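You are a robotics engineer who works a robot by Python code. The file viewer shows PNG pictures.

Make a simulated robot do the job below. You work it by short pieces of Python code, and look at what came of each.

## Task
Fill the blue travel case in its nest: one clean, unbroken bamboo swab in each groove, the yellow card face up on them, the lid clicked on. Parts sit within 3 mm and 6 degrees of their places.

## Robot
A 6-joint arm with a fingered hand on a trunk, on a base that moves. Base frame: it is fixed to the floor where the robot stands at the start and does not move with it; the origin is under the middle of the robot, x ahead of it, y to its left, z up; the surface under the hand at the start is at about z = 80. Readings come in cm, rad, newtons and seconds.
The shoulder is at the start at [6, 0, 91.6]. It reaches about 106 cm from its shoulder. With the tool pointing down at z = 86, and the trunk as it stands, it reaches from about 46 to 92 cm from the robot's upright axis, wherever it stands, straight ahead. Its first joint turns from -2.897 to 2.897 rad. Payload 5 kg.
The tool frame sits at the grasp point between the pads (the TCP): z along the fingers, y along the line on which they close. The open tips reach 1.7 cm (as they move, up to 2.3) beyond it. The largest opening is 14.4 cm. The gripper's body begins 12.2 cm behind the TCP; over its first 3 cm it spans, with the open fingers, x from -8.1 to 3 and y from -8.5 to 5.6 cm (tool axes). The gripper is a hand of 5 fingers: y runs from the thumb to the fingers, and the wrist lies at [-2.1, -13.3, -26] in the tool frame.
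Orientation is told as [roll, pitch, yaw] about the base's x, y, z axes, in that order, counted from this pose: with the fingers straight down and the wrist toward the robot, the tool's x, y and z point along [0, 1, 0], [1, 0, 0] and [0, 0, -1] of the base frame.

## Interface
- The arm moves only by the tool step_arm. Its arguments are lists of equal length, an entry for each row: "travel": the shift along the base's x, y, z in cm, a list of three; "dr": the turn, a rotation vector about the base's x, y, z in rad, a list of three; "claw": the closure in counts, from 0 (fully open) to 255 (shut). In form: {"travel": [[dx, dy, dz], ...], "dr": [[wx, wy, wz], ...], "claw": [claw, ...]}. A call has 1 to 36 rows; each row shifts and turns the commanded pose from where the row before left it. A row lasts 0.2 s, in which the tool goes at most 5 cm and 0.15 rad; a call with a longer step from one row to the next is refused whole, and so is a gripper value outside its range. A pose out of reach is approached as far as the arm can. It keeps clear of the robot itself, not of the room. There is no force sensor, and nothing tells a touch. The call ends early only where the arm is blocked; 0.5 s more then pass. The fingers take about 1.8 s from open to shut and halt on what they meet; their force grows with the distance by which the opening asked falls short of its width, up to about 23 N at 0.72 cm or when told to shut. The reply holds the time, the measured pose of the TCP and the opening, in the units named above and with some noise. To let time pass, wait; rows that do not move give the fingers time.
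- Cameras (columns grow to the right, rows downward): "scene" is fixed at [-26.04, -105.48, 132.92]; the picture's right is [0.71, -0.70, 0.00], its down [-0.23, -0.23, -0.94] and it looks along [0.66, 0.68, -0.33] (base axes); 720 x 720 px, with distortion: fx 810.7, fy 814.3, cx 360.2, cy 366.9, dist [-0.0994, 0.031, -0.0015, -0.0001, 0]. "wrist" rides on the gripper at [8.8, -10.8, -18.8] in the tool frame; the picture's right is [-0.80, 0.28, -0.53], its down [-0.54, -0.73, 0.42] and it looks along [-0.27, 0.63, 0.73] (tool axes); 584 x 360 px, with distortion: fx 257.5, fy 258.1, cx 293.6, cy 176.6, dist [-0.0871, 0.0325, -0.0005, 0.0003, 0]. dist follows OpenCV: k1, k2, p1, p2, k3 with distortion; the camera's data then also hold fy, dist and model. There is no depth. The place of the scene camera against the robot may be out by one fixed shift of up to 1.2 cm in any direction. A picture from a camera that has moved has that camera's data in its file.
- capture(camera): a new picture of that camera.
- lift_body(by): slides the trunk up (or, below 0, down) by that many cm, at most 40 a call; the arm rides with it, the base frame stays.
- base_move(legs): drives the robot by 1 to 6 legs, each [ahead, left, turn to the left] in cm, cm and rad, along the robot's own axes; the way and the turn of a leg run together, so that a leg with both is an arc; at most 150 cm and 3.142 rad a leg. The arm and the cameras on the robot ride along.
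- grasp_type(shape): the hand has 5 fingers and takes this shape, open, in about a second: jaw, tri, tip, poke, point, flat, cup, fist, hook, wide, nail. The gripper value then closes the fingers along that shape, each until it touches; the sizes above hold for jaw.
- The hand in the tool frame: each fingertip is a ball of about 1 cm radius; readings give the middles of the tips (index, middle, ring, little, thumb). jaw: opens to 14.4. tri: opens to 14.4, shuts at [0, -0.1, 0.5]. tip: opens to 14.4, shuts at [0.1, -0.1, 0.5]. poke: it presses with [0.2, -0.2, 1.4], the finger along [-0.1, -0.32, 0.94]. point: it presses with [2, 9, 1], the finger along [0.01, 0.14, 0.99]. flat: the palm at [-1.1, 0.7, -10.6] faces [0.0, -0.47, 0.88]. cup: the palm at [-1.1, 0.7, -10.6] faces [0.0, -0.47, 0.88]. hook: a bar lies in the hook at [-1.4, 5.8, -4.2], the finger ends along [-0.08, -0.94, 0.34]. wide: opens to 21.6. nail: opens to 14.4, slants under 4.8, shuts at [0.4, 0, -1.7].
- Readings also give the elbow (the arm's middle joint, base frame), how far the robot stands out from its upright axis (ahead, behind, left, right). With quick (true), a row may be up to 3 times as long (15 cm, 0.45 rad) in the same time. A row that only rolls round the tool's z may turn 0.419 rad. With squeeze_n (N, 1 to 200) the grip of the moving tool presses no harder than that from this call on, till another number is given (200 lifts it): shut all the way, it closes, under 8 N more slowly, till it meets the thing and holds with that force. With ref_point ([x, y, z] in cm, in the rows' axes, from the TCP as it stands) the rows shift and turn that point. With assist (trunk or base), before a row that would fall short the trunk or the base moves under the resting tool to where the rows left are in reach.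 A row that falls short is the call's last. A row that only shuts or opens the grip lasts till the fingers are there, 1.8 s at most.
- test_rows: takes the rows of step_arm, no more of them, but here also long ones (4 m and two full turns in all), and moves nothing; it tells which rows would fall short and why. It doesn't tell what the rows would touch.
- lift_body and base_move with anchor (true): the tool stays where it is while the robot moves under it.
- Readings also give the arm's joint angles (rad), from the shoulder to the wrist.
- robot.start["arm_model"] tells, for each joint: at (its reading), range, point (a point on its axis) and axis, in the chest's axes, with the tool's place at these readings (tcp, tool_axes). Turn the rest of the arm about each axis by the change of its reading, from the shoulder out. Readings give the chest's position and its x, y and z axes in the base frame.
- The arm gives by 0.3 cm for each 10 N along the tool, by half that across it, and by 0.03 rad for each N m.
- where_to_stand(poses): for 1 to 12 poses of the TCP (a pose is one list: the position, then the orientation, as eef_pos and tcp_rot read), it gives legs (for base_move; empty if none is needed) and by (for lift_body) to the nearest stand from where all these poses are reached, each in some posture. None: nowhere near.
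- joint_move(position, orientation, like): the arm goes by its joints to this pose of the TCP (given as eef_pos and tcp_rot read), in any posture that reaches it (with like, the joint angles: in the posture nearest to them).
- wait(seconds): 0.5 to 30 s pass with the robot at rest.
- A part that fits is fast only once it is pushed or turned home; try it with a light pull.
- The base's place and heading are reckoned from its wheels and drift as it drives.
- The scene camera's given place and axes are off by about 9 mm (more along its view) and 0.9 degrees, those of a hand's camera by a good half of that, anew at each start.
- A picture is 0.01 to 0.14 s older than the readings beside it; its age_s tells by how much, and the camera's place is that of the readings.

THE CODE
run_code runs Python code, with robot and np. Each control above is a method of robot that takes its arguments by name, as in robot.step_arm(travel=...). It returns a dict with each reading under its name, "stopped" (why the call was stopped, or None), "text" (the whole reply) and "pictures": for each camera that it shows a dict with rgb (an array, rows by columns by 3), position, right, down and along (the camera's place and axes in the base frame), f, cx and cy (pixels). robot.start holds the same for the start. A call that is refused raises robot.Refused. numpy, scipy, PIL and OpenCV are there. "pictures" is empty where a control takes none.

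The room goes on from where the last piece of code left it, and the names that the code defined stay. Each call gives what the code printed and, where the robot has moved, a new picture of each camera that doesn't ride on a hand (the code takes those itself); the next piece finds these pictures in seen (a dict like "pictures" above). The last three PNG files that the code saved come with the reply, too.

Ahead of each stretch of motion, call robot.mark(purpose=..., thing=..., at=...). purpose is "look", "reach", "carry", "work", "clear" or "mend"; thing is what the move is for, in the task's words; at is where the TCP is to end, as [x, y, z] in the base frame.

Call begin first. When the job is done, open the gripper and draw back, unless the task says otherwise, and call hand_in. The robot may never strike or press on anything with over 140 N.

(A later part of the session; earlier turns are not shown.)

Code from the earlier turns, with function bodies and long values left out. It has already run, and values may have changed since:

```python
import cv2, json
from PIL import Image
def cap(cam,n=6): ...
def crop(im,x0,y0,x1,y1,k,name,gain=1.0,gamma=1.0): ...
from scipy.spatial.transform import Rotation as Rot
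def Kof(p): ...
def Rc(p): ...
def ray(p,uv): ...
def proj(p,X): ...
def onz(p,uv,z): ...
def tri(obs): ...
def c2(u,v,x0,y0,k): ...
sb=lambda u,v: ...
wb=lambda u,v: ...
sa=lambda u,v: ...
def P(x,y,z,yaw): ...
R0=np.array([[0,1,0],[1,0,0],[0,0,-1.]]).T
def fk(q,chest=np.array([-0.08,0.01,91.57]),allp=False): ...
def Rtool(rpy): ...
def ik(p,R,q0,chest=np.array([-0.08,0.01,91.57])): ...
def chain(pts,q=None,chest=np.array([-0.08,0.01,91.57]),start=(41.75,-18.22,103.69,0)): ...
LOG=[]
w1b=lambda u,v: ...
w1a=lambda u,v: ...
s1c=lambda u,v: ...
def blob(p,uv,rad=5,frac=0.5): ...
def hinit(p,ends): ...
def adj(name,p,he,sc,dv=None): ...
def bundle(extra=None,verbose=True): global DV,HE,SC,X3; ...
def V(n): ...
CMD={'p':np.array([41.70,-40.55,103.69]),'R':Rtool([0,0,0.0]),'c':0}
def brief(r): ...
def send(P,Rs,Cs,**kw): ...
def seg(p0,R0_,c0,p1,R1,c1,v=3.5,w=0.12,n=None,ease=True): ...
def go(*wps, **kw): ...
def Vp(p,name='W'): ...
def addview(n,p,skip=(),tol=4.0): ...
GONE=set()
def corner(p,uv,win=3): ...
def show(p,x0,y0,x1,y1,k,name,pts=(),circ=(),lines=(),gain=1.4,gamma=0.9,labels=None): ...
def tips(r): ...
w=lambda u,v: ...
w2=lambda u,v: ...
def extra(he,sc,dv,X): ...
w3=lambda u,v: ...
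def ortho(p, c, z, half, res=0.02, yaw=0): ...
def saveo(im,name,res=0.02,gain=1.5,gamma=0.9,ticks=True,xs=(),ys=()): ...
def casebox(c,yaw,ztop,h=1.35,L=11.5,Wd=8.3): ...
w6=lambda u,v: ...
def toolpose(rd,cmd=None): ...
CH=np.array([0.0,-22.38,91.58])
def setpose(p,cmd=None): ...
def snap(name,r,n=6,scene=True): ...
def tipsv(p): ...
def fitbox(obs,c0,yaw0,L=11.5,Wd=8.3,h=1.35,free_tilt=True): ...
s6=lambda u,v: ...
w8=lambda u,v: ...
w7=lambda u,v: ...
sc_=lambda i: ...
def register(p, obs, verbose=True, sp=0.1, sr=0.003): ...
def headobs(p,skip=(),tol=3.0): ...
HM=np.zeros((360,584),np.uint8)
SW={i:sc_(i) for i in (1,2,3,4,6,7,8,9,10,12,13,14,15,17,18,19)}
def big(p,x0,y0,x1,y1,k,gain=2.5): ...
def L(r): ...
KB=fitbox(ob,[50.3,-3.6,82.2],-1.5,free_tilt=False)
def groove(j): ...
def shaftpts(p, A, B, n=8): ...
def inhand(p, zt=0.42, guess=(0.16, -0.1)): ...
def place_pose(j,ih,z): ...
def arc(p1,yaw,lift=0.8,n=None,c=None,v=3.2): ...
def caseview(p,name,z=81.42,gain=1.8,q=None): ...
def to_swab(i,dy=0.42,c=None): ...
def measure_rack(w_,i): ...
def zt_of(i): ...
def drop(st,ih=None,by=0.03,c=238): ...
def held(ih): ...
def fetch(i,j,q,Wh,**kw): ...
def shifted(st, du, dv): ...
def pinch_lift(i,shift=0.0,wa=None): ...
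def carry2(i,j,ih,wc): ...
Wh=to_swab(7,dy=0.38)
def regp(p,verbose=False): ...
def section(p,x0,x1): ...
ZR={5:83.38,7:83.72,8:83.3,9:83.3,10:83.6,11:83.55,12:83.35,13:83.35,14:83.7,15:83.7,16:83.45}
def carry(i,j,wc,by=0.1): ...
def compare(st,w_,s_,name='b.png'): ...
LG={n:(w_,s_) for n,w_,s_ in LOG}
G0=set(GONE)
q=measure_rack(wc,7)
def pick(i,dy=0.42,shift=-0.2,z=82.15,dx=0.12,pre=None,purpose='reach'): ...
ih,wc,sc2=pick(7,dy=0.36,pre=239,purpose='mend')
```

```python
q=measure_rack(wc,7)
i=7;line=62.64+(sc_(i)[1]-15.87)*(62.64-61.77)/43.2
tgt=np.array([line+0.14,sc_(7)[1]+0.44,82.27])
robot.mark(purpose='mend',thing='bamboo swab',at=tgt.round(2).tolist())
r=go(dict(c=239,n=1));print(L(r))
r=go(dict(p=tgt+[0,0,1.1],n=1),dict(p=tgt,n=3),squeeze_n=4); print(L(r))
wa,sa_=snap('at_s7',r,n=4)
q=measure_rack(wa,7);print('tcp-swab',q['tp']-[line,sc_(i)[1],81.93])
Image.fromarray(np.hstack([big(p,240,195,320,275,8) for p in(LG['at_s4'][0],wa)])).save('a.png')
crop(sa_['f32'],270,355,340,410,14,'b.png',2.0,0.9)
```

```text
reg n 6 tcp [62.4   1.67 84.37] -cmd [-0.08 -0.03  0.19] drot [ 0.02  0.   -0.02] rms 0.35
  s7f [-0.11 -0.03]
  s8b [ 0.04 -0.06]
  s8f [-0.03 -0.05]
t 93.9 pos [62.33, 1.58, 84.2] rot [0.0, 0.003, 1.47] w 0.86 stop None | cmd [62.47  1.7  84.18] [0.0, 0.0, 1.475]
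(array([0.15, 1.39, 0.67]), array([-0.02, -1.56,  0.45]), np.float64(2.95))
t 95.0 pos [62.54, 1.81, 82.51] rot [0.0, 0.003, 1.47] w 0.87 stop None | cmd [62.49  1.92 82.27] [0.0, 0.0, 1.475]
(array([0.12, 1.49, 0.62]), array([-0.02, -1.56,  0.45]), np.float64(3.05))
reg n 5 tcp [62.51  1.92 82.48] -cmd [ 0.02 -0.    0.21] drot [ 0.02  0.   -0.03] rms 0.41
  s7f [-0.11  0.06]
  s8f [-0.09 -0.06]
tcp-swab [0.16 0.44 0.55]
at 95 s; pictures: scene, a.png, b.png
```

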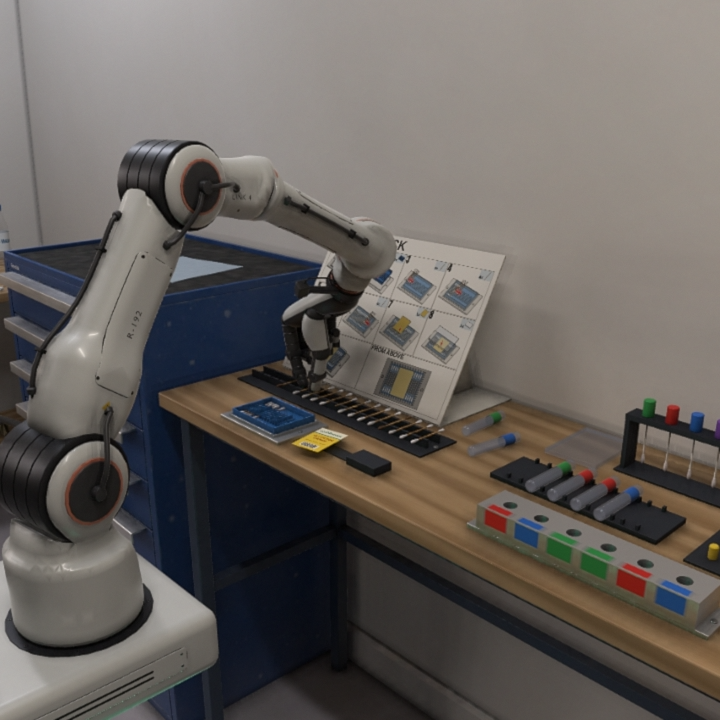

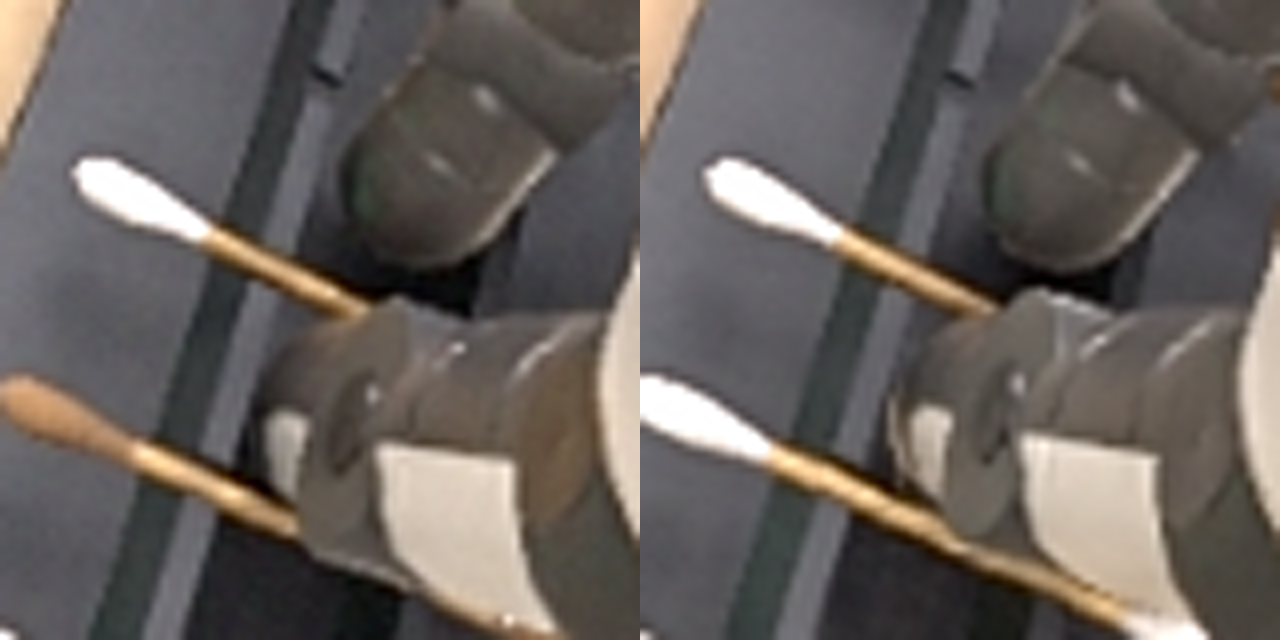

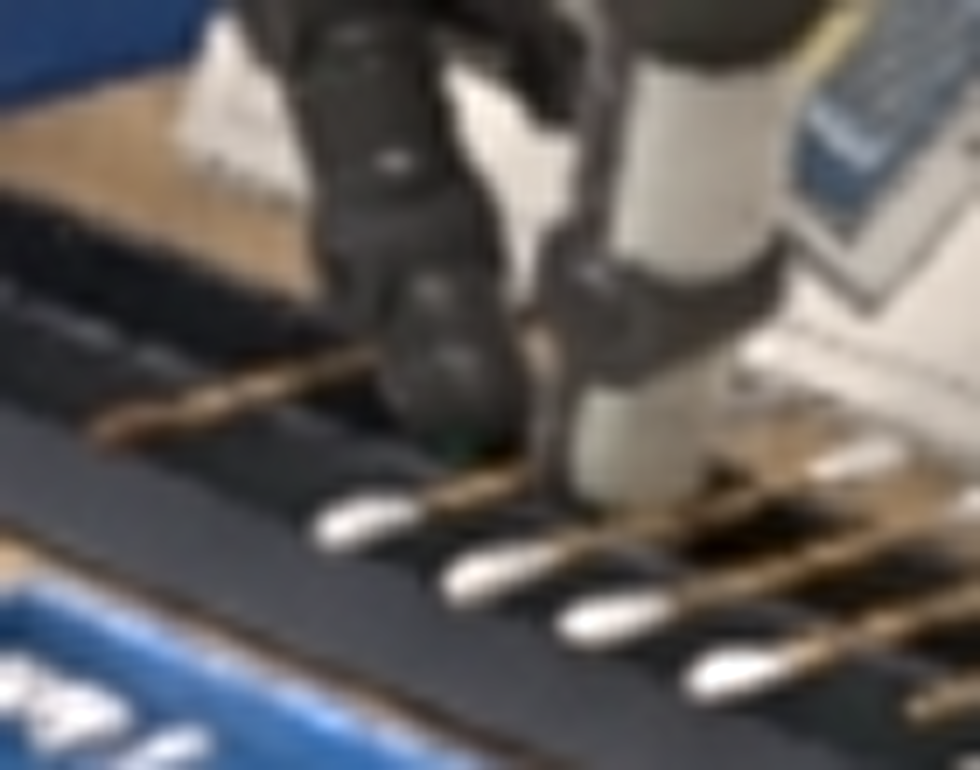

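```python
r=go(dict(p=CMD['p']+[-0.05,0,-0.2],n=1)); print(L(r))
wa,sa2=snap('at_s7',r,n=4)
q=measure_rack(wa,7);print('tcp-swab',q['tp']-[line,sc_(i)[1],81.93])
print(r['text'])
Image.fromarray(np.hstack([big(p,270,355,340,410,10,2) for p in(sa_,sa2)])).save('b.png')
for n,p,s in LOG:
    if n.startswith(('hover','lift')):
        rd=p['read'];pp,RR=fk(np.array(rd['joint angles']),CH);print(n,round(rd['clock']),'read',round(rd['eef_pos'][2]-p['cmd'][0][2],2),'fk',round(pp[2]-p['cmd'][0][2],2),rd['trunk travel left (down, up)'],rd['chest position'][2],end=' | ')
```

```text
t 95.5 pos [62.52, 1.8, 82.22] rot [-0.002, 0.003, 1.47] w 0.88 stop None | cmd [62.44  1.92 82.07] [0.0, 0.0, 1.475]
(array([0.12, 1.49, 0.62]), array([ 0.01, -1.42,  0.4 ]), np.float64(2.91))
reg n 5 tcp [62.48  1.86 82.29] -cmd [ 0.04 -0.06  0.22] drot [ 0.01  0.01 -0.07] rms 0.3
  s7f [-0.08  0.08]
  s8f [-0.03 -0.06]
tcp-swab [0.13 0.38 0.36]
clock: 95.5
eef_pos: [62.52, 1.8, 82.22]
tcp_rot: [-0.002, 0.003, 1.47]
width: 0.88
shape: tip
fingertips: [[0.12, 1.49, 0.62], [-1.19, -0.55, -6.61], [-3.53, -1.03, -7.76], [-5.13, -1.27, -8.78], [0.01, -1.42, 0.4]]
joint angles: [-0.187, 0.456, 0.0, 1.536, 0.37, 1.255, -1.965]
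elbow: [24.72, -18.46, 121.6]
joints allow a turn about the tool's z of: [0.873, -0.873]
trunk travel left (down, up): [-32.5, 26.5]
robot x, y, heading: [-0.05, -22.11, -0.001]
stands out: [71.6, 31.9, 31.9, 31.9]
chest position: [0.1, -22.32, 91.52]
chest axes: [[1.0, -0.0016, -0.0013], [0.0016, 1.0, -0.0009], [0.0013, 0.0009, 1.0]]
lift1 28 read 0.11 fk 0.09 [-32.5, 26.5] 91.61 | lift1b 32 read 0.01 fk 0.19 [-32.5, 26.5] 91.61 | lift1c 42 read -0.02 fk 0.27 [-32.5, 26.5] 91.62 | hover1 44 read 0.11 fk 0.17 [-32.5, 26.5] 91.59 | hover_s2 48 read -0.12 fk -0.07 [-32.5, 26.5] 91.6 | lift_s2 51 read 0.03 fk 0.18 [-32.5, 26.5] 91.59 | hover_g2 53 read -0.03 fk 0.07 [-32.5, 26.5] 91.6 | hover_s3 57 read 0.16 fk 0.3 [-32.5, 26.5] 91.6 | lift_s3 60 read 0.04 fk 0.23 [-32.5, 26.5] 91.6 | hover_g3 62 read 0.06 fk 0.17 [-32.5, 26.5] 91.63 | hover_s4 66 read 0.08 fk 0.19 [-32.5, 26.5] 91.58 | lift_s4 70 read 0.12 fk 0.29 [-32.5, 26.5] 91.57 | hover_g4 71 read 0.02 fk 0.23 [-32.5, 26.5] 91.51 | hover_s6 74 read 0.11 fk 0.24 [-32.5, 26.5] 91.52 | lift_s6 79 read 0.14 fk 0.18 [-32.5, 26.5] 91.52 | hover_g5 80 read 0.11 fk 0.2 [-32.5, 26.5] 91.52 | hover_s7 84 read 0.16 fk 0.33 [-32.5, 26.5] 91.52 | lift_s7 87 read 0.08 fk 0.32 [-32.5, 26.5] 91.51 | lift_s7 91 read 0.02 fk 0.28 [-32.5, 26.5] 91.51 |
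at 96 s; pictures: scene, b.png
```

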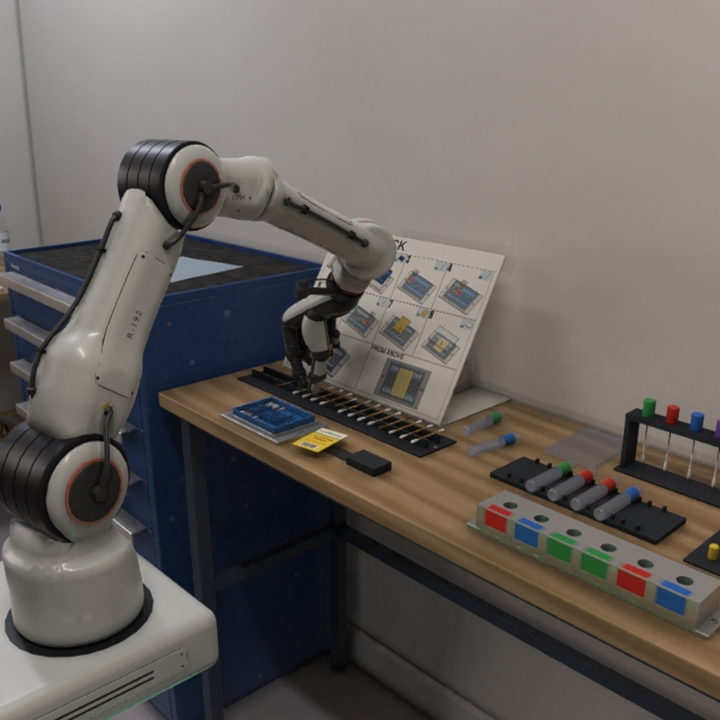

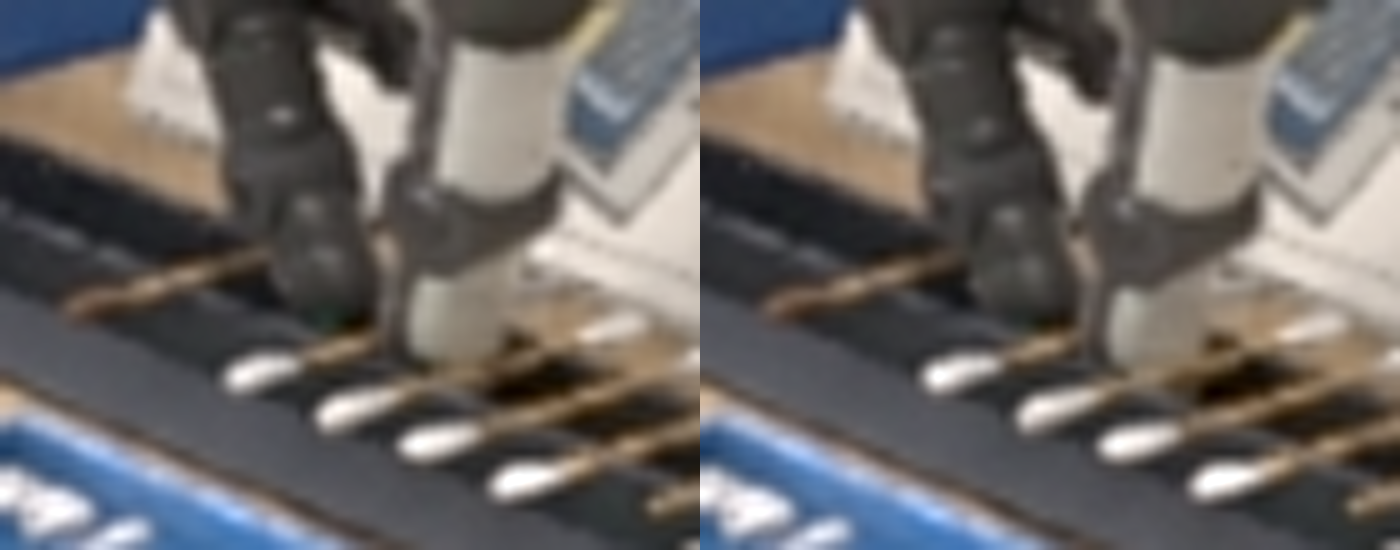

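```python
def pinch_lift(i,shift=0.0,wa=None):
    r=go(dict(p=CMD['p']+[0,shift,0.0],c=255,n=1),dict(n=3),squeeze_n=4); print(L(r))
    wb_,_=snap('pinch_s%d'%i,r,n=2,scene=False)
    robot.mark(purpose='carry',thing='bamboo swab',at=(CMD['p']+[0,0,2]).round(2).tolist())
    r=go(dict(p=CMD['p']+[0,0,0.4],n=1),dict(p=CMD['p']+[0,0,2.1],n=2,ease=False)); print(L(r))
    wc,sc2=snap('lift_s%d'%i,r,n=4)
    Image.fromarray(np.hstack([big(p,235,170,335,290,5) for p in(wa,wb_,wc)])).save('a.png')
    ih=inhand(wc);print(ih)
    return ih,wc,sc2
def held(ih): return ih is not None and abs(ih['c'][0]-0.1)<0.35 and abs(ih['c'][1]+0.05)<0.35 and abs(ih['ang']+4.5)<4
ih,wc,sc2=pinch_lift(7,-0.17,wa)
if held(ih): st=carry(7,5,wc)
```

```text
t 96.8 pos [62.51, 1.55, 82.15] rot [0.0, 0.003, 1.47] w 0.03 stop None | cmd [62.44  1.75 82.07] [0.0, 0.0, 1.475]
(array([0.23, 0.91, 0.51]), array([ 0.  , -1.12,  0.38]), np.float64(2.03))
t 97.9 pos [62.51, 1.73, 84.31] rot [0.0, 0.001, 1.47] w 0.08 stop None | cmd [62.44  1.75 84.17] [0.0, 0.0, 1.475]
(array([0.21, 1.  , 0.57]), array([ 0.01, -1.02,  0.44]), np.float64(2.02))
{'c': array([0.16, 0.14, 0.42]), 'ax': array([ 1.  , -0.03,  0.  ]), 'head': array([3.21, 0.06, 0.42]), 'uv': array([259.  , 212.18]), 'ang': np.float64(-1.5976512942606442), 'n': 8}
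zt 0.26 c [0.2  0.05 0.26] ang -1.6
t 99.2 pos [50.5, -1.26, 84.51] rot [-0.003, -0.003, 1.519] w 0.08 stop None | cmd [50.51 -1.08 84.3 ] [0.0, 0.0, 1.52]
(array([0.21, 1.  , 0.57]), array([ 0.01, -1.02,  0.44]), np.float64(2.02))
reg n 5 tcp [50.5  -1.13 84.53] -cmd [-0.01 -0.05  0.23] drot [ 0.02 -0.12 -0.01] rms 0.25
swab-groove [0.02 0.05]
at 99 s; pictures: scene, a.png, b.png
```

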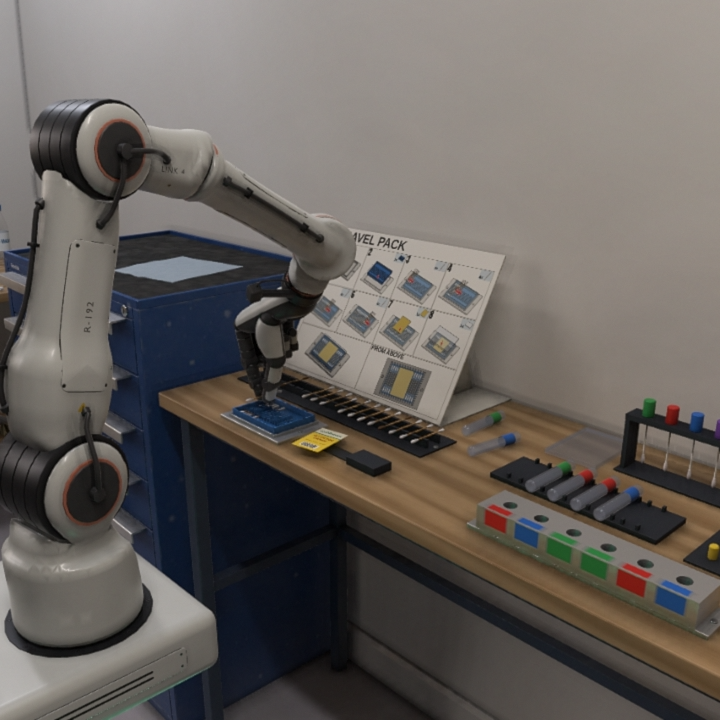

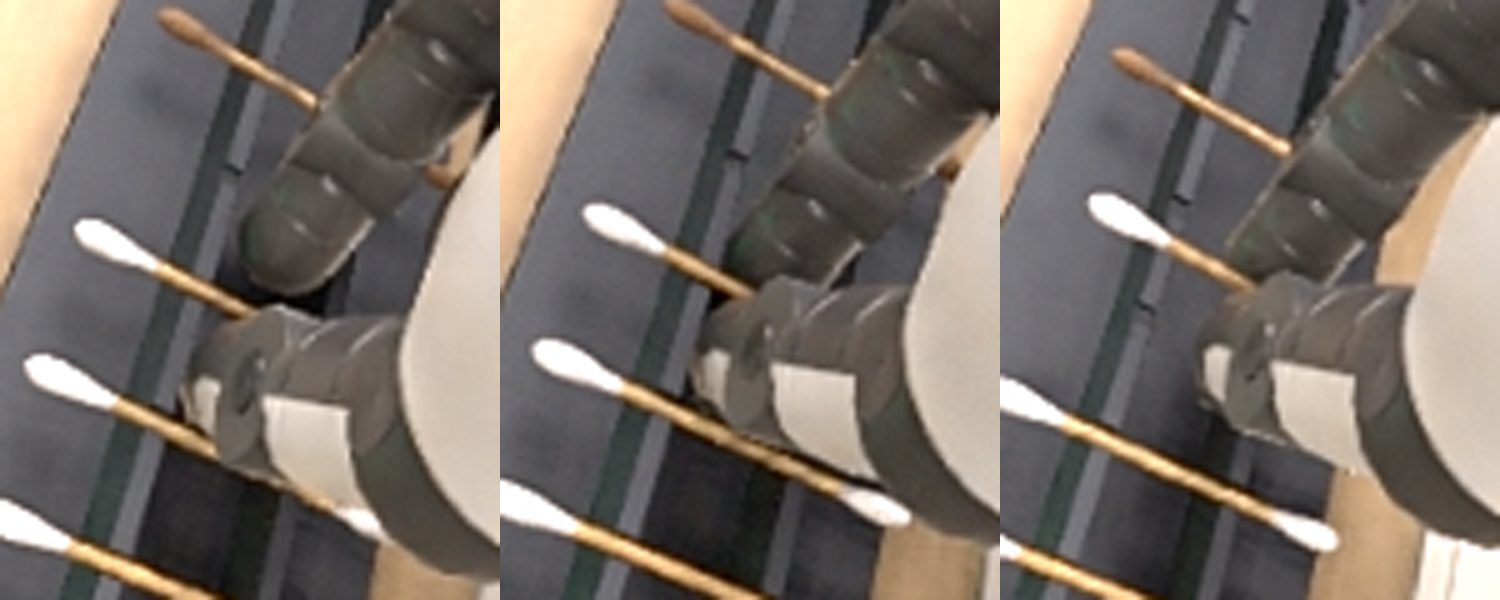

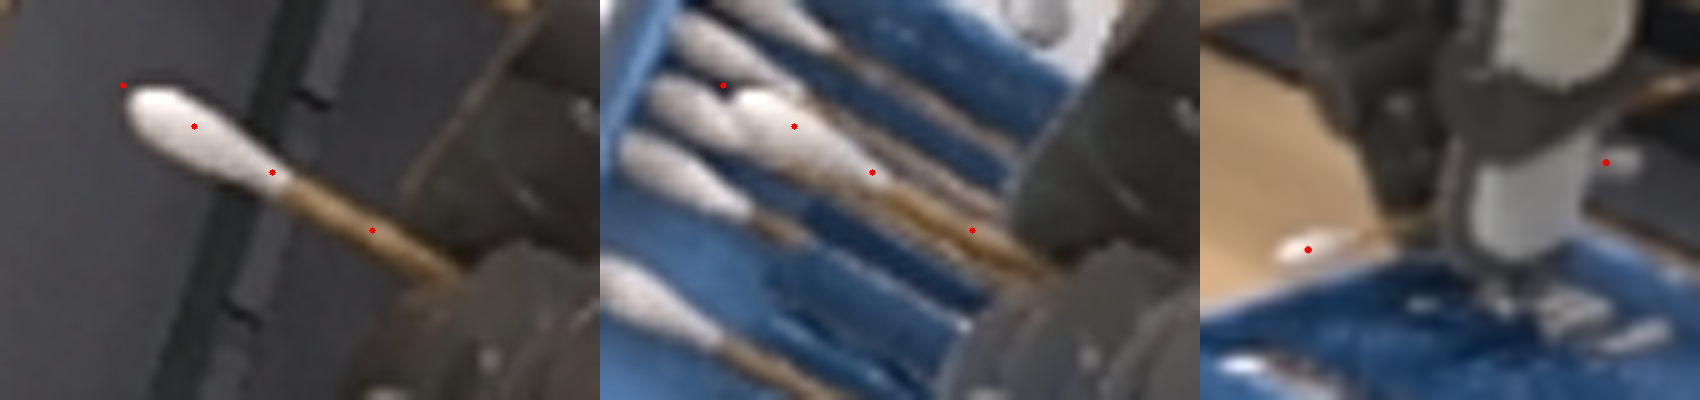

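```python
def lower(st,ih=None,by=0.09,sq=2):
    ih=ih or st['ih'];q=st['q'];j=st['j']
    sw=q['tp']+q['tR']@ih['c']; d=groove(j)+[0,by,0]-sw
    a=q['tR']@ih['ax']; dyaw=np.rad2deg(KB[3])-np.rad2deg(np.arctan(a[1]/a[0]))
    yaw=Rot.from_matrix(CMD['R']@R0.T).as_euler('xyz',degrees=True)[2]+(dyaw if abs(dyaw)>0.7 else 0)
    tgt=CMD['p']+d*0.9; tgt[2]=st['zr']-0.08; print('corr',d[:2],round(dyaw,1))
    r=go(dict(p=tgt,yaw=yaw,n=2),dict(n=1),squeeze_n=sq);print(L(r))
    w_,s_=snap('low_g%d'%j,r,n=6); q=regp(w_,True); print('swab-groove',q['tp']+q['tR']@ih['c']-groove(j))
    compare(st,w_,s_); st['qlow']=q
    return w_,s_
def release(st,c=244):
    robot.mark(purpose='clear',thing='bamboo swab',at=CMD['p'].round(2).tolist())
    r=go(dict(c=c,n=1));print(L(r))
    w_,s_=snap('rel_g%d'%st['j'],r,n=4)
    caseview(w_,'c.png',z=81.28)
    return w_,s_
w_,s_=lower(st)
```

```text
corr [-0.02  0.04] 0.0
t 100.2 pos [50.42, -1.24, 83.54] rot [0.005, -0.001, 1.521] w 0.0 stop None | cmd [50.48 -1.05 83.3 ] [0.0, 0.0, 1.52]
(array([0.14, 1.11, 0.64]), array([ 0.01, -1.02,  0.44]), np.float64(2.13))
reg n 4 tcp [50.45 -1.11 83.51] -cmd [-0.03 -0.06  0.21] drot [-0.01 -0.05 -0.  ] rms 0.23
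swab-groove [-0.02  0.07  1.86]
at 100 s; pictures: scene, b.png
```

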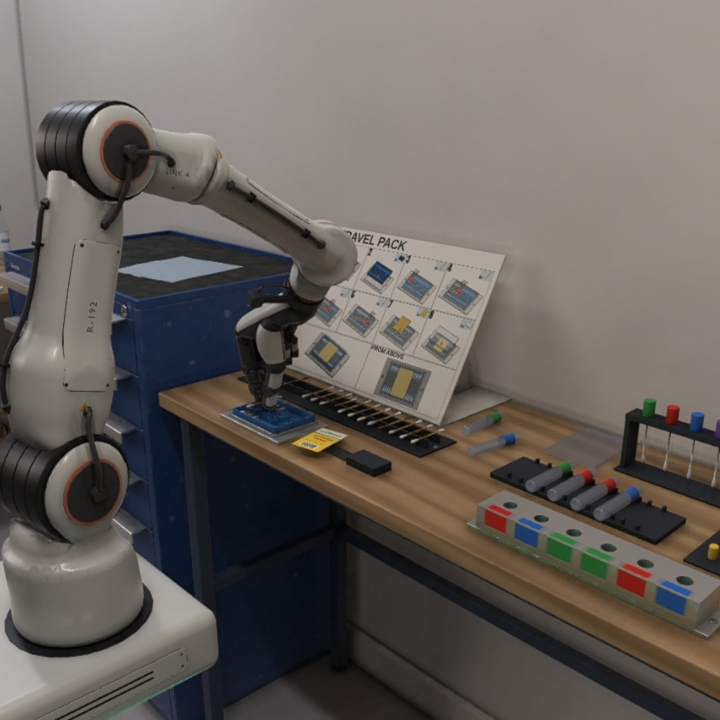

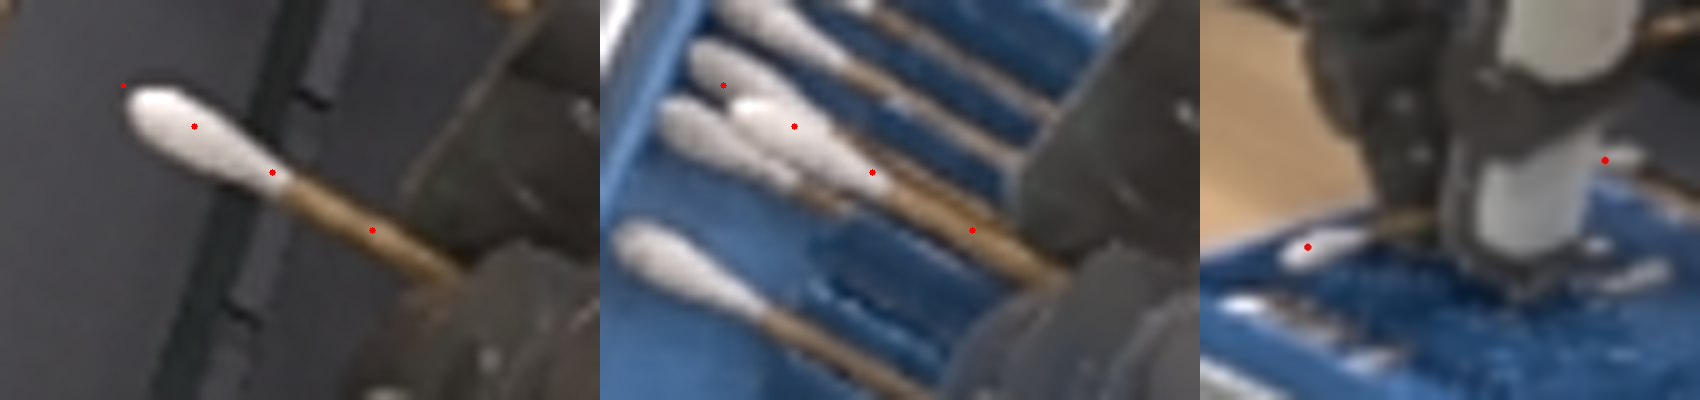

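```python
w_,s_=release(st)
SW[8]=sc_(8)+[0,-0.04,0]
def to_swab(i,dy=0.2,c=None):
    line=62.64+(sc_(i)[1]-15.87)*(62.64-61.77)/43.2
    tgt=np.array([line+0.13,SW[i][1]+dy,83.9])
    robot.mark(purpose='reach',thing='bamboo swab',at=[round(tgt[0],2),round(tgt[1],2),82.25])
    P,Rs,Cs=arc(tgt,84.5,lift=1.4,c=c)
    P[0]=P[0]*[0.4,0.4,1]+CMD['p']*[0.6,0.6,0]+[0,0,0.3]
    r=send(P,Rs,Cs); print(L(r))
    w_,_=snap('hover_s%d'%i,r,n=4,scene=False); return w_
Wh=to_swab(8); qh=measure_rack(Wh,8)
```

```text
t 101.5 pos [50.43, -1.23, 83.55] rot [0.003, -0.001, 1.521] w 0.42 stop None | cmd [50.48 -1.05 83.3 ] [0.0, 0.0, 1.52]
(array([0.21, 1.38, 0.66]), array([-0.12, -1.43,  0.44]), np.float64(2.81))
t 102.8 pos [62.4, -0.87, 84.19] rot [0.011, -0.002, 1.475] w 0.42 stop None | cmd [62.43 -0.76 83.9 ] [0.0, 0.0, 1.475]
(array([0.21, 1.38, 0.66]), array([ 0.01, -1.43,  0.48]), np.float64(2.81))
reg n 4 tcp [62.5  -0.78 84.09] -cmd [ 0.07 -0.03  0.19] drot [ 0.02  0.   -0.05] rms 0.18
  s8f [-0.05 -0.06]
  s9f [-0.04  0.01]
at 103 s; pictures: scene, c.png
```

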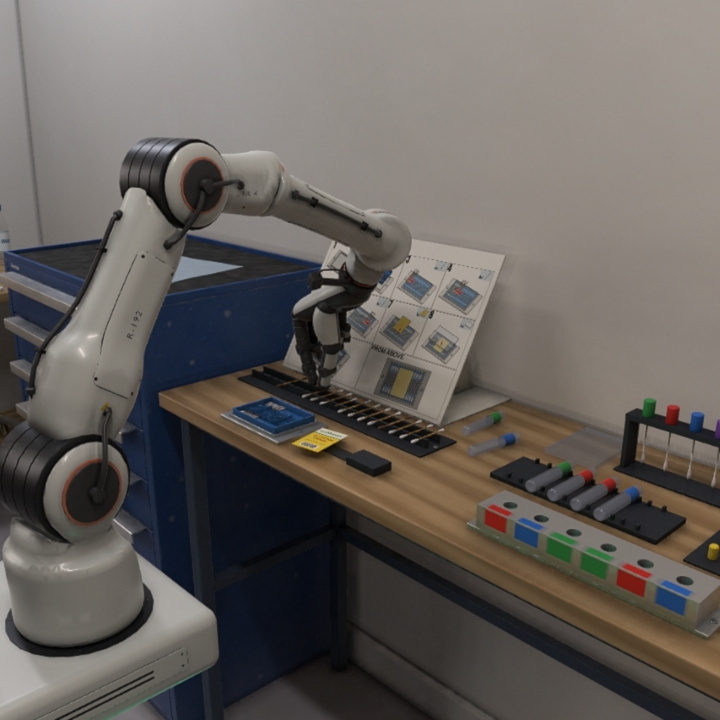

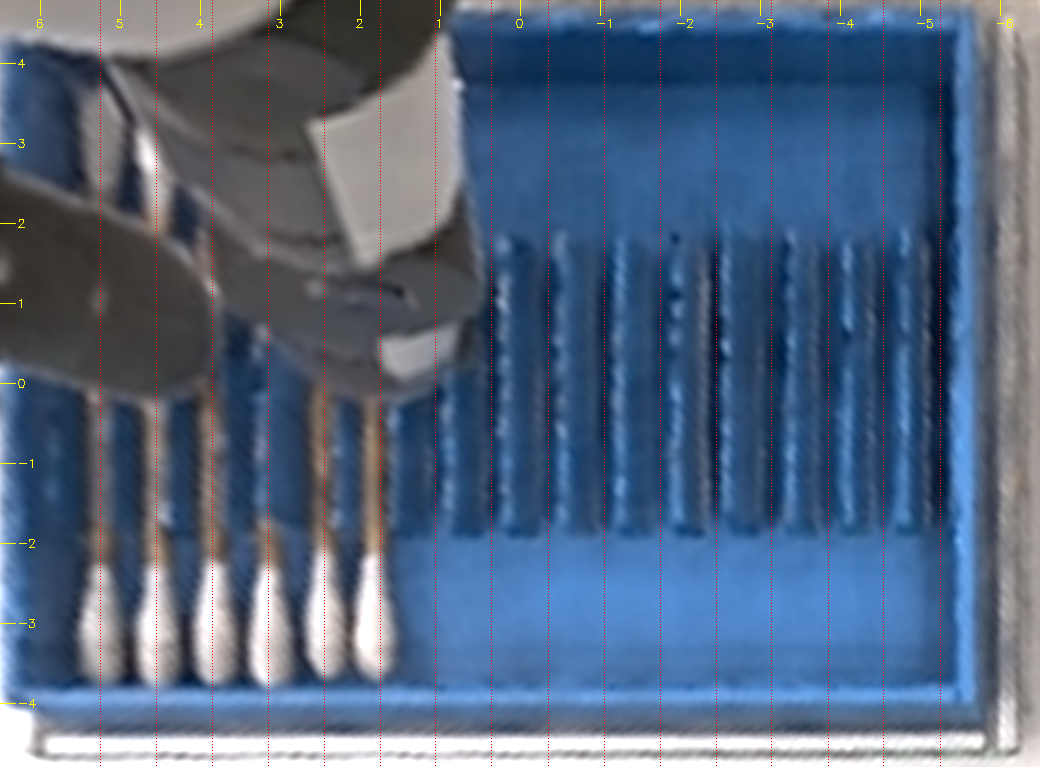

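```python
def pick(i,qh,Wh,dy=0.2,shift=-0.05,dx=0.13):
    line=62.64+(sc_(i)[1]-15.87)*(62.64-61.77)/43.2
    bz=float(np.clip(0.5*(qh['tp'][2]-Wh['cmd'][0][2])+0.5*0.2,0.1,0.3))
    tgt=np.array([line+dx,SW[i][1]+dy+0.03,81.93+0.31-bz])
    robot.mark(purpose='reach',thing='bamboo swab',at=tgt.round(2).tolist())
    r=go(dict(p=tgt+[0,0,1.2],n=1),dict(p=tgt,n=3),squeeze_n=4); print(L(r))
    wa,_=snap('at_s%d'%i,r,n=3,scene=False)
    ho=headobs(wa,skip=('s%df'%i,'s%db'%i))
    if len(ho)<3: ho=headobs(wa)
    e=register(wa,ho,verbose=False)['tp']-[line,sc_(i)[1],81.93]; print('tcp-swab',e,len(ho))
    if e[2]>0.42:
        r=go(dict(p=CMD['p']+[0,0,0.31-e[2]],n=1)); wa,_=snap('at_s%d'%i,r,n=3,scene=False)
        print('again',register(wa,headobs(wa),verbose=False)['tp']-[line,sc_(i)[1],81.93])
    return pinch_lift(i,shift,wa)
def zt_of(i):
    p=[w_ for n,w_,s in LOG if n=='pinch_s%d'%i][-1]
    ho=headobs(p,skip=('s%df'%i,'s%db'%i))
    q=register(p,ho,verbose=False,sp=0.1) if len(ho)>=2 else p
    return float(np.clip(q['tp'][2]-81.93,0.22,0.45))
def fetch(i,j,**kw):
    ih,wc,sc2=pick(i,qh,Wh,**kw)
    if not held(ih): print('NOT HELD'); return None
    st=carry(i,j,wc); lower(st); return st
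st=fetch(8,7)
```

```text
t 103.9 pos [62.36, -0.74, 82.28] rot [0.007, -0.002, 1.476] w 0.46 stop None | cmd [62.43 -0.73 82.05] [0.0, 0.0, 1.475]
(array([0.21, 1.38, 0.66]), array([-0.03, -1.38,  0.42]), np.float64(2.76))
tcp-swab [0.12 0.2  0.39] 4
t 105.3 pos [62.37, -0.86, 82.21] rot [0.007, -0.002, 1.476] w 0.02 stop None | cmd [62.43 -0.78 82.05] [0.0, 0.0, 1.475]
(array([0.26, 0.95, 0.62]), array([ 0.03, -1.13,  0.41]), np.float64(2.08))
t 106.4 pos [62.46, -0.82, 84.3] rot [0.005, -0.002, 1.476] w 0.02 stop None | cmd [62.43 -0.78 84.15] [0.0, 0.0, 1.475]
(array([0.24, 0.77, 0.66]), array([ 0.03, -1.13,  0.41]), np.float64(1.9))
{'c': array([ 0.13, -0.05,  0.42]), 'ax': array([ 1. , -0.1,  0. ]), 'head': array([ 3.17, -0.34,  0.42]), 'uv': array([257.71, 216.19]), 'ang': np.float64(-5.52335774403506), 'n': 8}
zt 0.35 c [ 0.15 -0.09  0.35] ang -5.5
t 107.6 pos [50.31, -2.49, 84.6] rot [-0.003, 0.0, 1.448] w 0.02 stop None | cmd [50.43 -2.36 84.3 ] [0.0, 0.0, 1.451]
(array([0.24, 0.77, 0.66]), array([ 0.03, -1.13,  0.41]), np.float64(1.9))
reg n 3 tcp [50.38 -2.43 84.55] -cmd [-0.05 -0.07  0.25] drot [ 0.01 -0.09 -0.02] rms 0.22
swab-groove [-0.02  0.03]
corr [0.02 0.06] 0.1
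t 108.7 pos [50.4, -2.44, 83.94] rot [0.003, 0.002, 1.448] w 0.02 stop None | cmd [50.45 -2.3  83.64] [0.0, 0.0, 1.451]
(array([0.15, 0.93, 0.56]), array([ 0.03, -1.13,  0.41]), np.float64(2.06))
reg n 3 tcp [50.4  -2.37 83.82] -cmd [-0.05 -0.06  0.18] drot [ 0.02 -0.02 -0.02] rms 0.16
swab-groove [-0.    0.09  2.07]
at 109 s; pictures: scene, a.png, b.png
```

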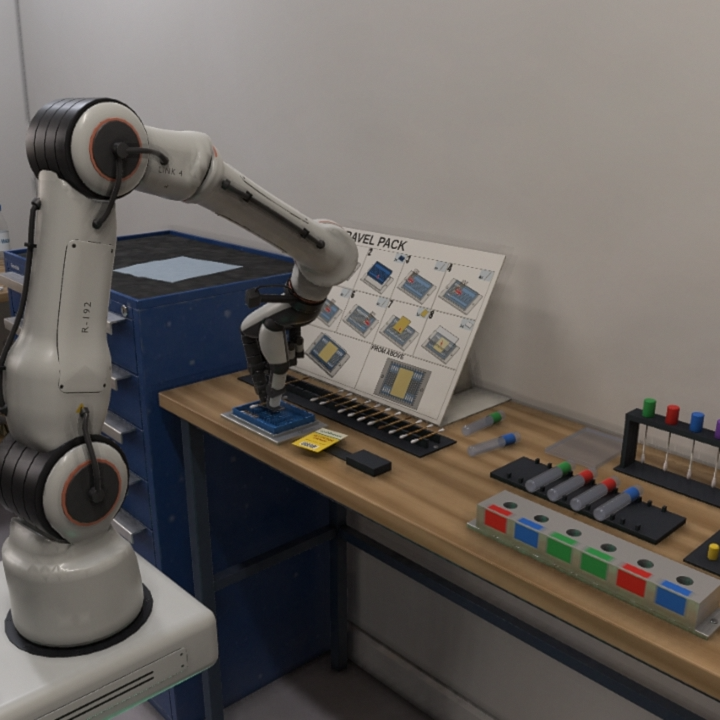

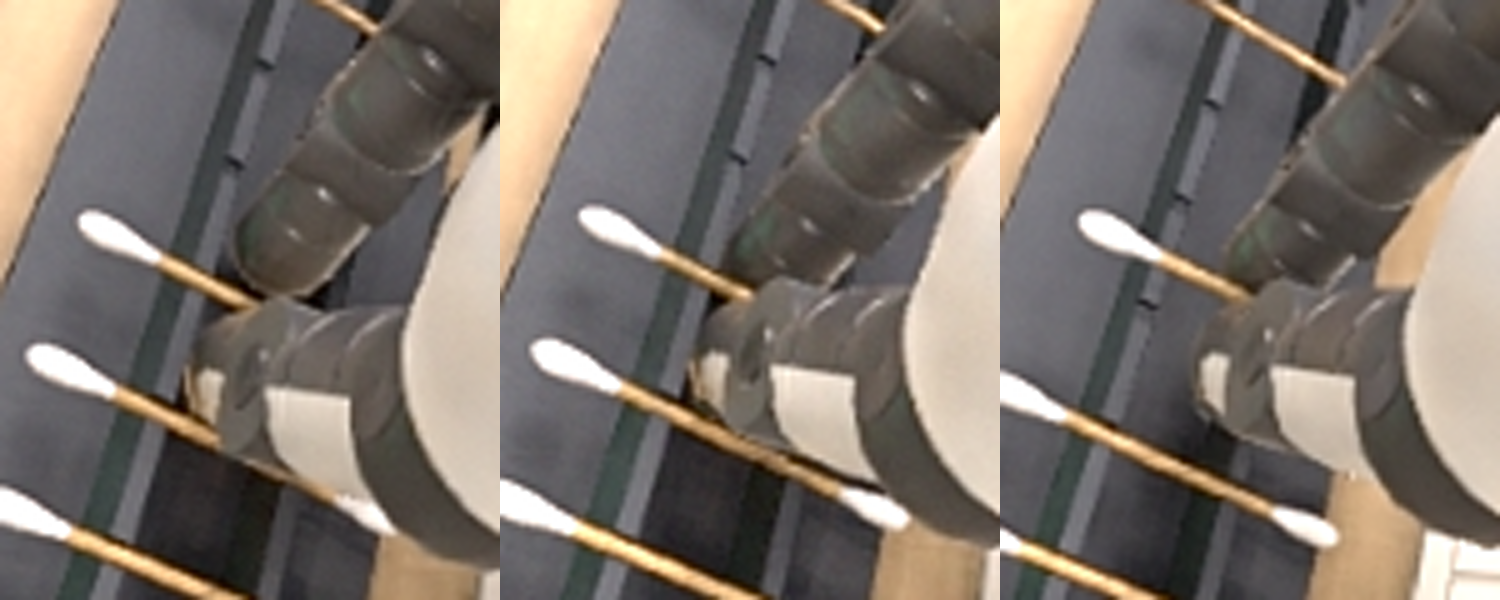

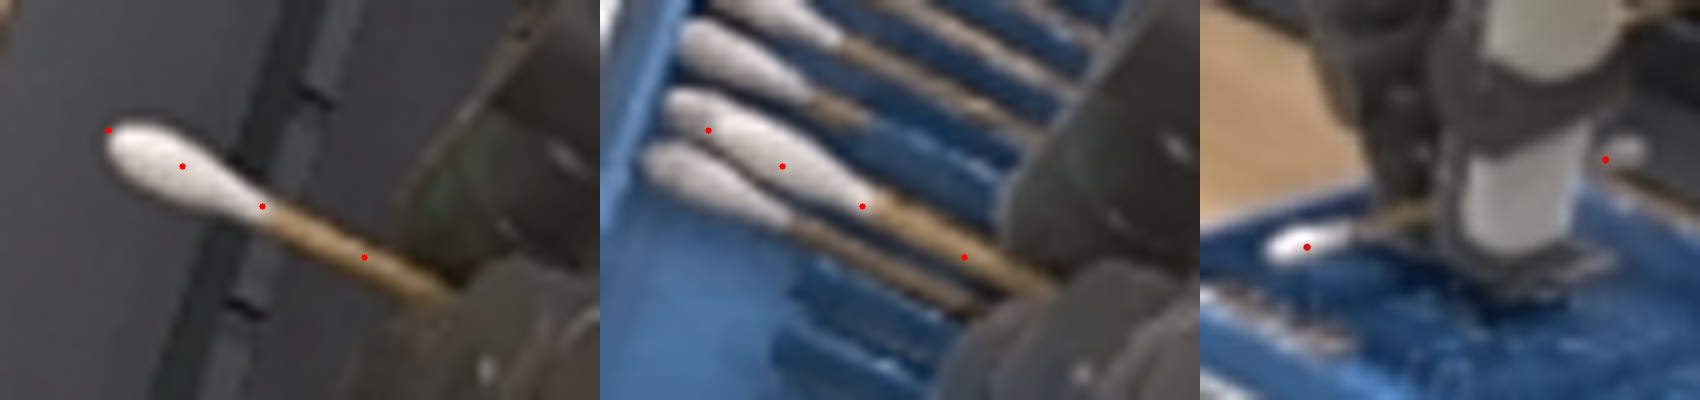

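```python
def release(st,c=244,trim=(0,0)):
    pre=[dict(p=CMD['p']+[trim[0],trim[1],0],n=1),dict(n=1)] if np.hypot(*trim)>0 else []
    if pre: go(*pre)
    robot.mark(purpose='clear',thing='bamboo swab',at=CMD['p'].round(2).tolist())
    r=go(dict(c=c,n=1));print(L(r))
    w_,s_=snap('rel_g%d'%st['j'],r,n=4)
    caseview(w_,'c.png',z=81.28)
    return w_,s_
w_,s_=release(st,trim=(0,-0.07))
SW[9]=sc_(9)+[0,-0.03,0]
Wh=to_swab(9); qh=measure_rack(Wh,9)
```

```text
t 109.2 pos [50.39, -2.44, 83.95] rot [0.001, 0.002, 1.45] w 0.02 stop None | cmd [50.45 -2.37 83.64] [0.0, 0.0, 1.451]
t 110.7 pos [50.39, -2.45, 83.96] rot [0.001, 0.002, 1.45] w 0.64 stop None | cmd [50.45 -2.37 83.64] [0.0, 0.0, 1.451]
(array([0.22, 1.14, 0.65]), array([-0.02, -1.42,  0.4 ]), np.float64(2.56))
t 112.0 pos [62.3, -3.28, 84.08] rot [0.006, 0.004, 1.47] w 0.66 stop None | cmd [62.38 -3.16 83.9 ] [0.0, 0.0, 1.475]
(array([0.22, 1.24, 0.53]), array([-0.02, -1.42,  0.4 ]), np.float64(2.66))
reg n 4 tcp [62.38 -3.22 84.03] -cmd [-0.   -0.07  0.13] drot [ 0.02 -0.03 -0.09] rms 0.28
  s10f [-0.02  0.  ]
  s9f [-0.07 -0.04]
at 112 s; pictures: scene, c.png
```

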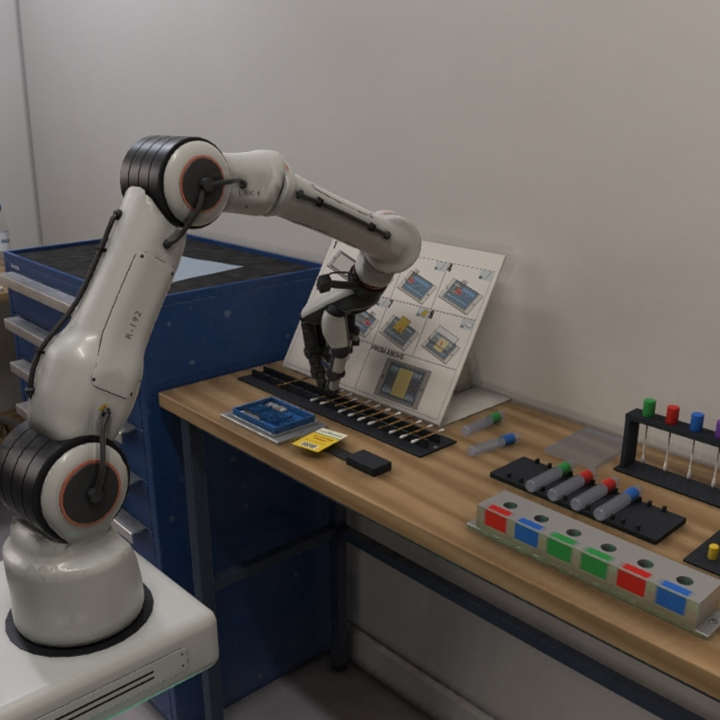

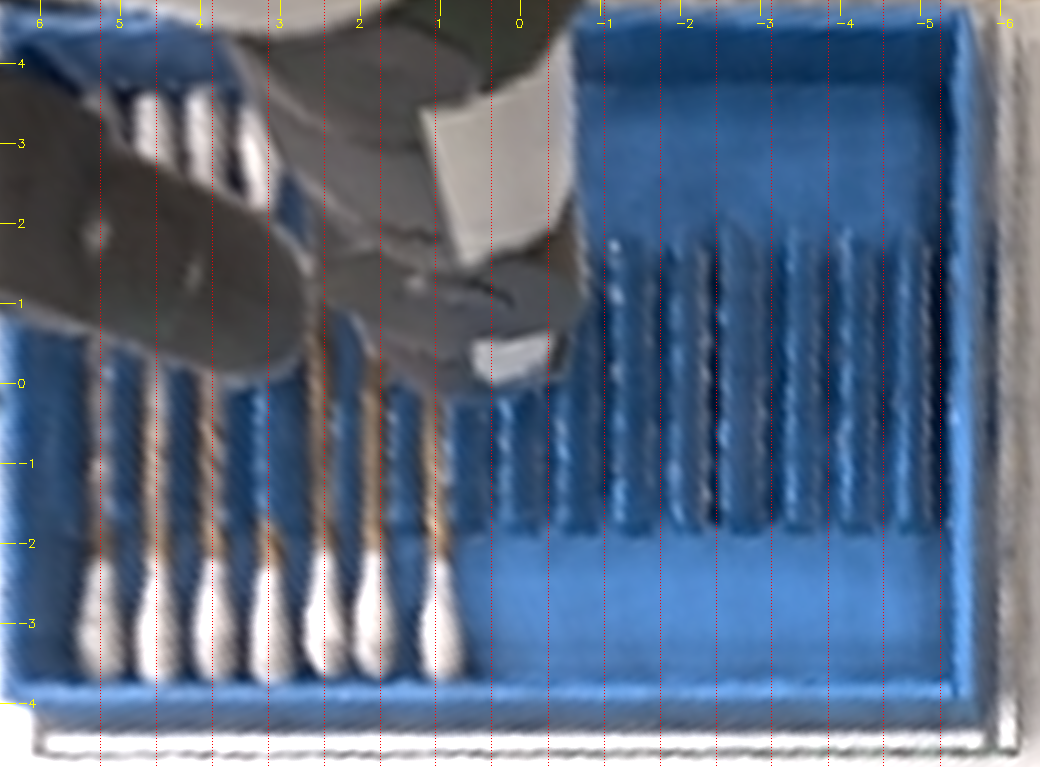

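```python
REF={}
def gray(a): return cv2.cvtColor(np.ascontiguousarray(a.astype(np.float32)),cv2.COLOR_RGB2GRAY)
def addref(k,view,X,half=0.7): REF[k]=(np.array(X,float),gray(ortho(view,X,X[2],(half,half),0.025)),half)
for k in('nestFL','nestFR','scrL','scrR','kFL','kFR','nestBL'):
    X=X3[k].copy()
    if k.startswith('nest'): X[2]=80.72
    addref(k,V('W8'),X,0.55 if k[0] in 'sk' else 0.7)
for k in('cardFL','cardBL'): addref(k,V('W5'),X3[k],0.7)
def visible(q,X,m):
    for d in([m,m],[m,-m],[-m,m],[-m,-m]):
        Y=X+[d[0],d[1],0];c=(Y-q['position'])@Rc(q)
        if c[2]<5 or abs(c[0]/c[2])>1.25 or abs(c[1]/c[2])>0.8: return False
        e=proj(q,Y)[0]
        if not(1<e[0]<582 and 1<e[1]<358) or HM[int(e[1]),int(e[0])]: return False
    return True
SKIPREF=set()
def refobs(p,thr=0.85):
    q=Vp(p);out=[]
    for k,(X,T,half) in REF.items():
        if k in SKIPREF or not visible(q,X,half+0.1): continue
        I=gray(ortho(q,X,X[2],(half+0.35,half+0.35),0.025))
        m=cv2.matchTemplate(I,T,cv2.TM_CCOEFF_NORMED);_,mx,_,(u,v)=cv2.minMaxLoc(m)
        if mx<thr or u in(0,m.shape[1]-1) or v in(0,m.shape[0]-1): continue
        d=np.array([-(v-(m.shape[0]-1)/2),-(u-(m.shape[1]-1)/2),0])*0.025
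        out.append((X,proj(q,X+d)[0],k))
    return out
LG={n:(w_,s_) for n,w_,s_ in LOG}
for nm in('rel_g2','rel_g4','low_g5','hover_g7','low_g7','rel_g7'):
    p=LG[nm][0];ro=refobs(p);print(nm,[o[2] for o in ro]);register(p,ro);register(p,headobs(p))
```

```text
rel_g2 ['nestFL', 'kFL']
reg n 2 tcp [50.42  0.96 83.97] -cmd [ 0.05 -0.02  0.09] drot [0.01 0.01 0.02] rms 0.2
reg n 3 tcp [50.38  0.97 83.96] -cmd [ 0.01 -0.02  0.08] drot [ 0.01 -0.01 -0.08] rms 0.16
rel_g4 ['nestFL', 'kFL']
reg n 2 tcp [50.32 -0.35 83.95] -cmd [0.01 0.   0.17] drot [ 0.01 -0.   -0.02] rms 0.03
reg n 4 tcp [50.27 -0.34 83.96] -cmd [-0.04  0.01  0.18] drot [ 0.   -0.04 -0.04] rms 0.1
low_g5 ['nestFL', 'nestFR', 'kFL', 'kFR']
reg n 4 tcp [50.51 -1.11 83.52] -cmd [ 0.03 -0.06  0.22] drot [-0.    0.03  0.01] rms 0.39
reg n 3 tcp [50.47 -1.11 83.51] -cmd [-0.01 -0.06  0.21] drot [-0.   -0.06 -0.04] rms 0.16
hover_g7 ['nestFL', 'nestFR', 'scrL', 'kFL', 'kFR']
reg n 5 tcp [50.41 -2.42 84.53] -cmd [-0.02 -0.07  0.23] drot [ 0.    0.04 -0.05] rms 0.38
reg n 3 tcp [50.38 -2.43 84.55] -cmd [-0.05 -0.07  0.25] drot [ 0.01 -0.09 -0.02] rms 0.22
low_g7 ['nestFL', 'nestFR', 'kFL', 'kFR']
reg n 4 tcp [50.44 -2.38 83.86] -cmd [-0.   -0.08  0.22] drot [-0.02  0.03  0.01] rms 0.48
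reg n 3 tcp [50.4  -2.37 83.82] -cmd [-0.05 -0.06  0.18] drot [ 0.02 -0.02 -0.02] rms 0.16
rel_g7 ['nestFL', 'nestFR', 'scrR', 'kFL', 'kFR']
reg n 5 tcp [50.43 -2.39 83.85] -cmd [-0.01 -0.02  0.21] drot [ 0.02  0.04 -0.01] rms 0.48
reg n 3 tcp [50.38 -2.39 83.85] -cmd [-0.06 -0.02  0.21] drot [ 0.01 -0.03 -0.01] rms 0.2
at 112 s; pictures: none, as the robot has not moved
```

```python
def regp(p,verbose=False):
    ob=headobs(p)+refobs(p)
    if len(ob)>=2: return register(p,ob,verbose=verbose)
    q=Vp(p);print('unregistered');return q
def carry(i,j,wc,by=0.11):
    GONE.add(i); zt=zt_of(i); ih=inhand(wc,zt); print('zt',round(zt,2),'c',ih['c'],'ang',round(ih['ang'],1))
    zr=ZR[j]
    pp,yy=place_pose(j,ih,84.2)
    robot.mark(purpose='carry',thing='bamboo swab',at=[round(pp[0],2),round(pp[1],2),zr])
    r=send(*arc(pp+[0.03,by,0],yy)); print(L(r))
    w_,s_=snap('hover_g%d'%j,r,n=6)
    q=regp(w_,True)
    sw=q['tp']+q['tR']@ih['c']; print('swab-groove',(sw-groove(j))[:2])
    st=dict(i=i,j=j,ih=ih,q=q,w=w_,s=s_,zr=zr,zt=zt,wc=wc); return st
def caseview(p,name,z=81.28,gain=1.8,q=None):
    q=q or regp(p)
    return saveo(ortho(q,KB,z,(4.8,6.5),0.0125,np.rad2deg(KB[3])),name,res=0.0125,gain=gain,ys=5.25-0.7*np.arange(16))
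def fetch(i,j,by=0.05,**kw):
    ih,wc,sc2=pick(i,qh,Wh,**kw)
    if not held(ih): print('NOT HELD'); return None
    st=carry(i,j,wc,by=by+0.06); lower(st,by=by); return st
st=fetch(9,8)
```

```text
t 113.1 pos [62.42, -3.32, 82.32] rot [0.003, 0.004, 1.468] w 0.66 stop None | cmd [62.38 -3.13 82.08] [0.0, 0.0, 1.475]
(array([0.22, 1.24, 0.53]), array([-0.02, -1.42,  0.4 ]), np.float64(2.66))
tcp-swab [0.1  0.16 0.45] 4
t 113.9 pos [62.42, -3.11, 82.26] rot [0.001, 0.005, 1.468] w 0.75 stop None | cmd [62.38 -3.13 81.94] [0.0, 0.0, 1.475]
again [0.15 0.19 0.25]
t 115.3 pos [62.41, -3.32, 82.23] rot [0.003, 0.005, 1.468] w 0.02 stop None | cmd [62.38 -3.18 81.94] [0.0, 0.0, 1.475]
(array([0.19, 0.77, 0.73]), array([ 0.02, -1.06,  0.52]), np.float64(1.83))
t 116.2 pos [62.35, -3.34, 84.28] rot [0.0, 0.005, 1.468] w 0.02 stop None | cmd [62.38 -3.18 84.04] [0.0, 0.0, 1.475]
(array([0.19, 0.77, 0.73]), array([ 0.02, -1.06,  0.52]), np.float64(1.83))
{'c': array([0.17, 0.01, 0.42]), 'ax': array([ 0.99, -0.1 ,  0.  ]), 'head': array([ 3.21, -0.31,  0.42]), 'uv': array([257.48, 215.62]), 'ang': np.float64(-5.900779753386788), 'n': 8}
zt 0.34 c [ 0.19 -0.04  0.34] ang -5.9
t 117.8 pos [50.3, -3.22, 84.43] rot [0.001, 0.0, 1.447] w 0.02 stop None | cmd [50.45 -3.1  84.2 ] [0.0, 0.0, 1.445]
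(array([0.19, 0.77, 0.73]), array([ 0.01, -0.92,  0.49]), np.float64(1.69))
reg n 7 tcp [50.44 -3.16 84.36] -cmd [-0.01 -0.06  0.16] drot [-0.03  0.01  0.02] rms 0.41
swab-groove [0.02 0.05]
corr [-0.02  0.  ] -0.1
t 121.0 pos [50.51, -3.21, 83.53] rot [0.001, 0.0, 1.447] w 0.02 stop None | cmd [50.44 -3.1  83.22] [0.0, 0.0, 1.445]
(array([0.31, 0.49, 0.57]), array([ 0.01, -1.06,  0.5 ]), np.float64(1.55))
reg n 7 tcp [50.45 -3.17 83.45] -cmd [ 0.02 -0.06  0.23] drot [0.01 0.05 0.03] rms 0.46
swab-groove [0.03 0.04 1.71]
at 123 s; pictures: scene, a.png, b.png
```

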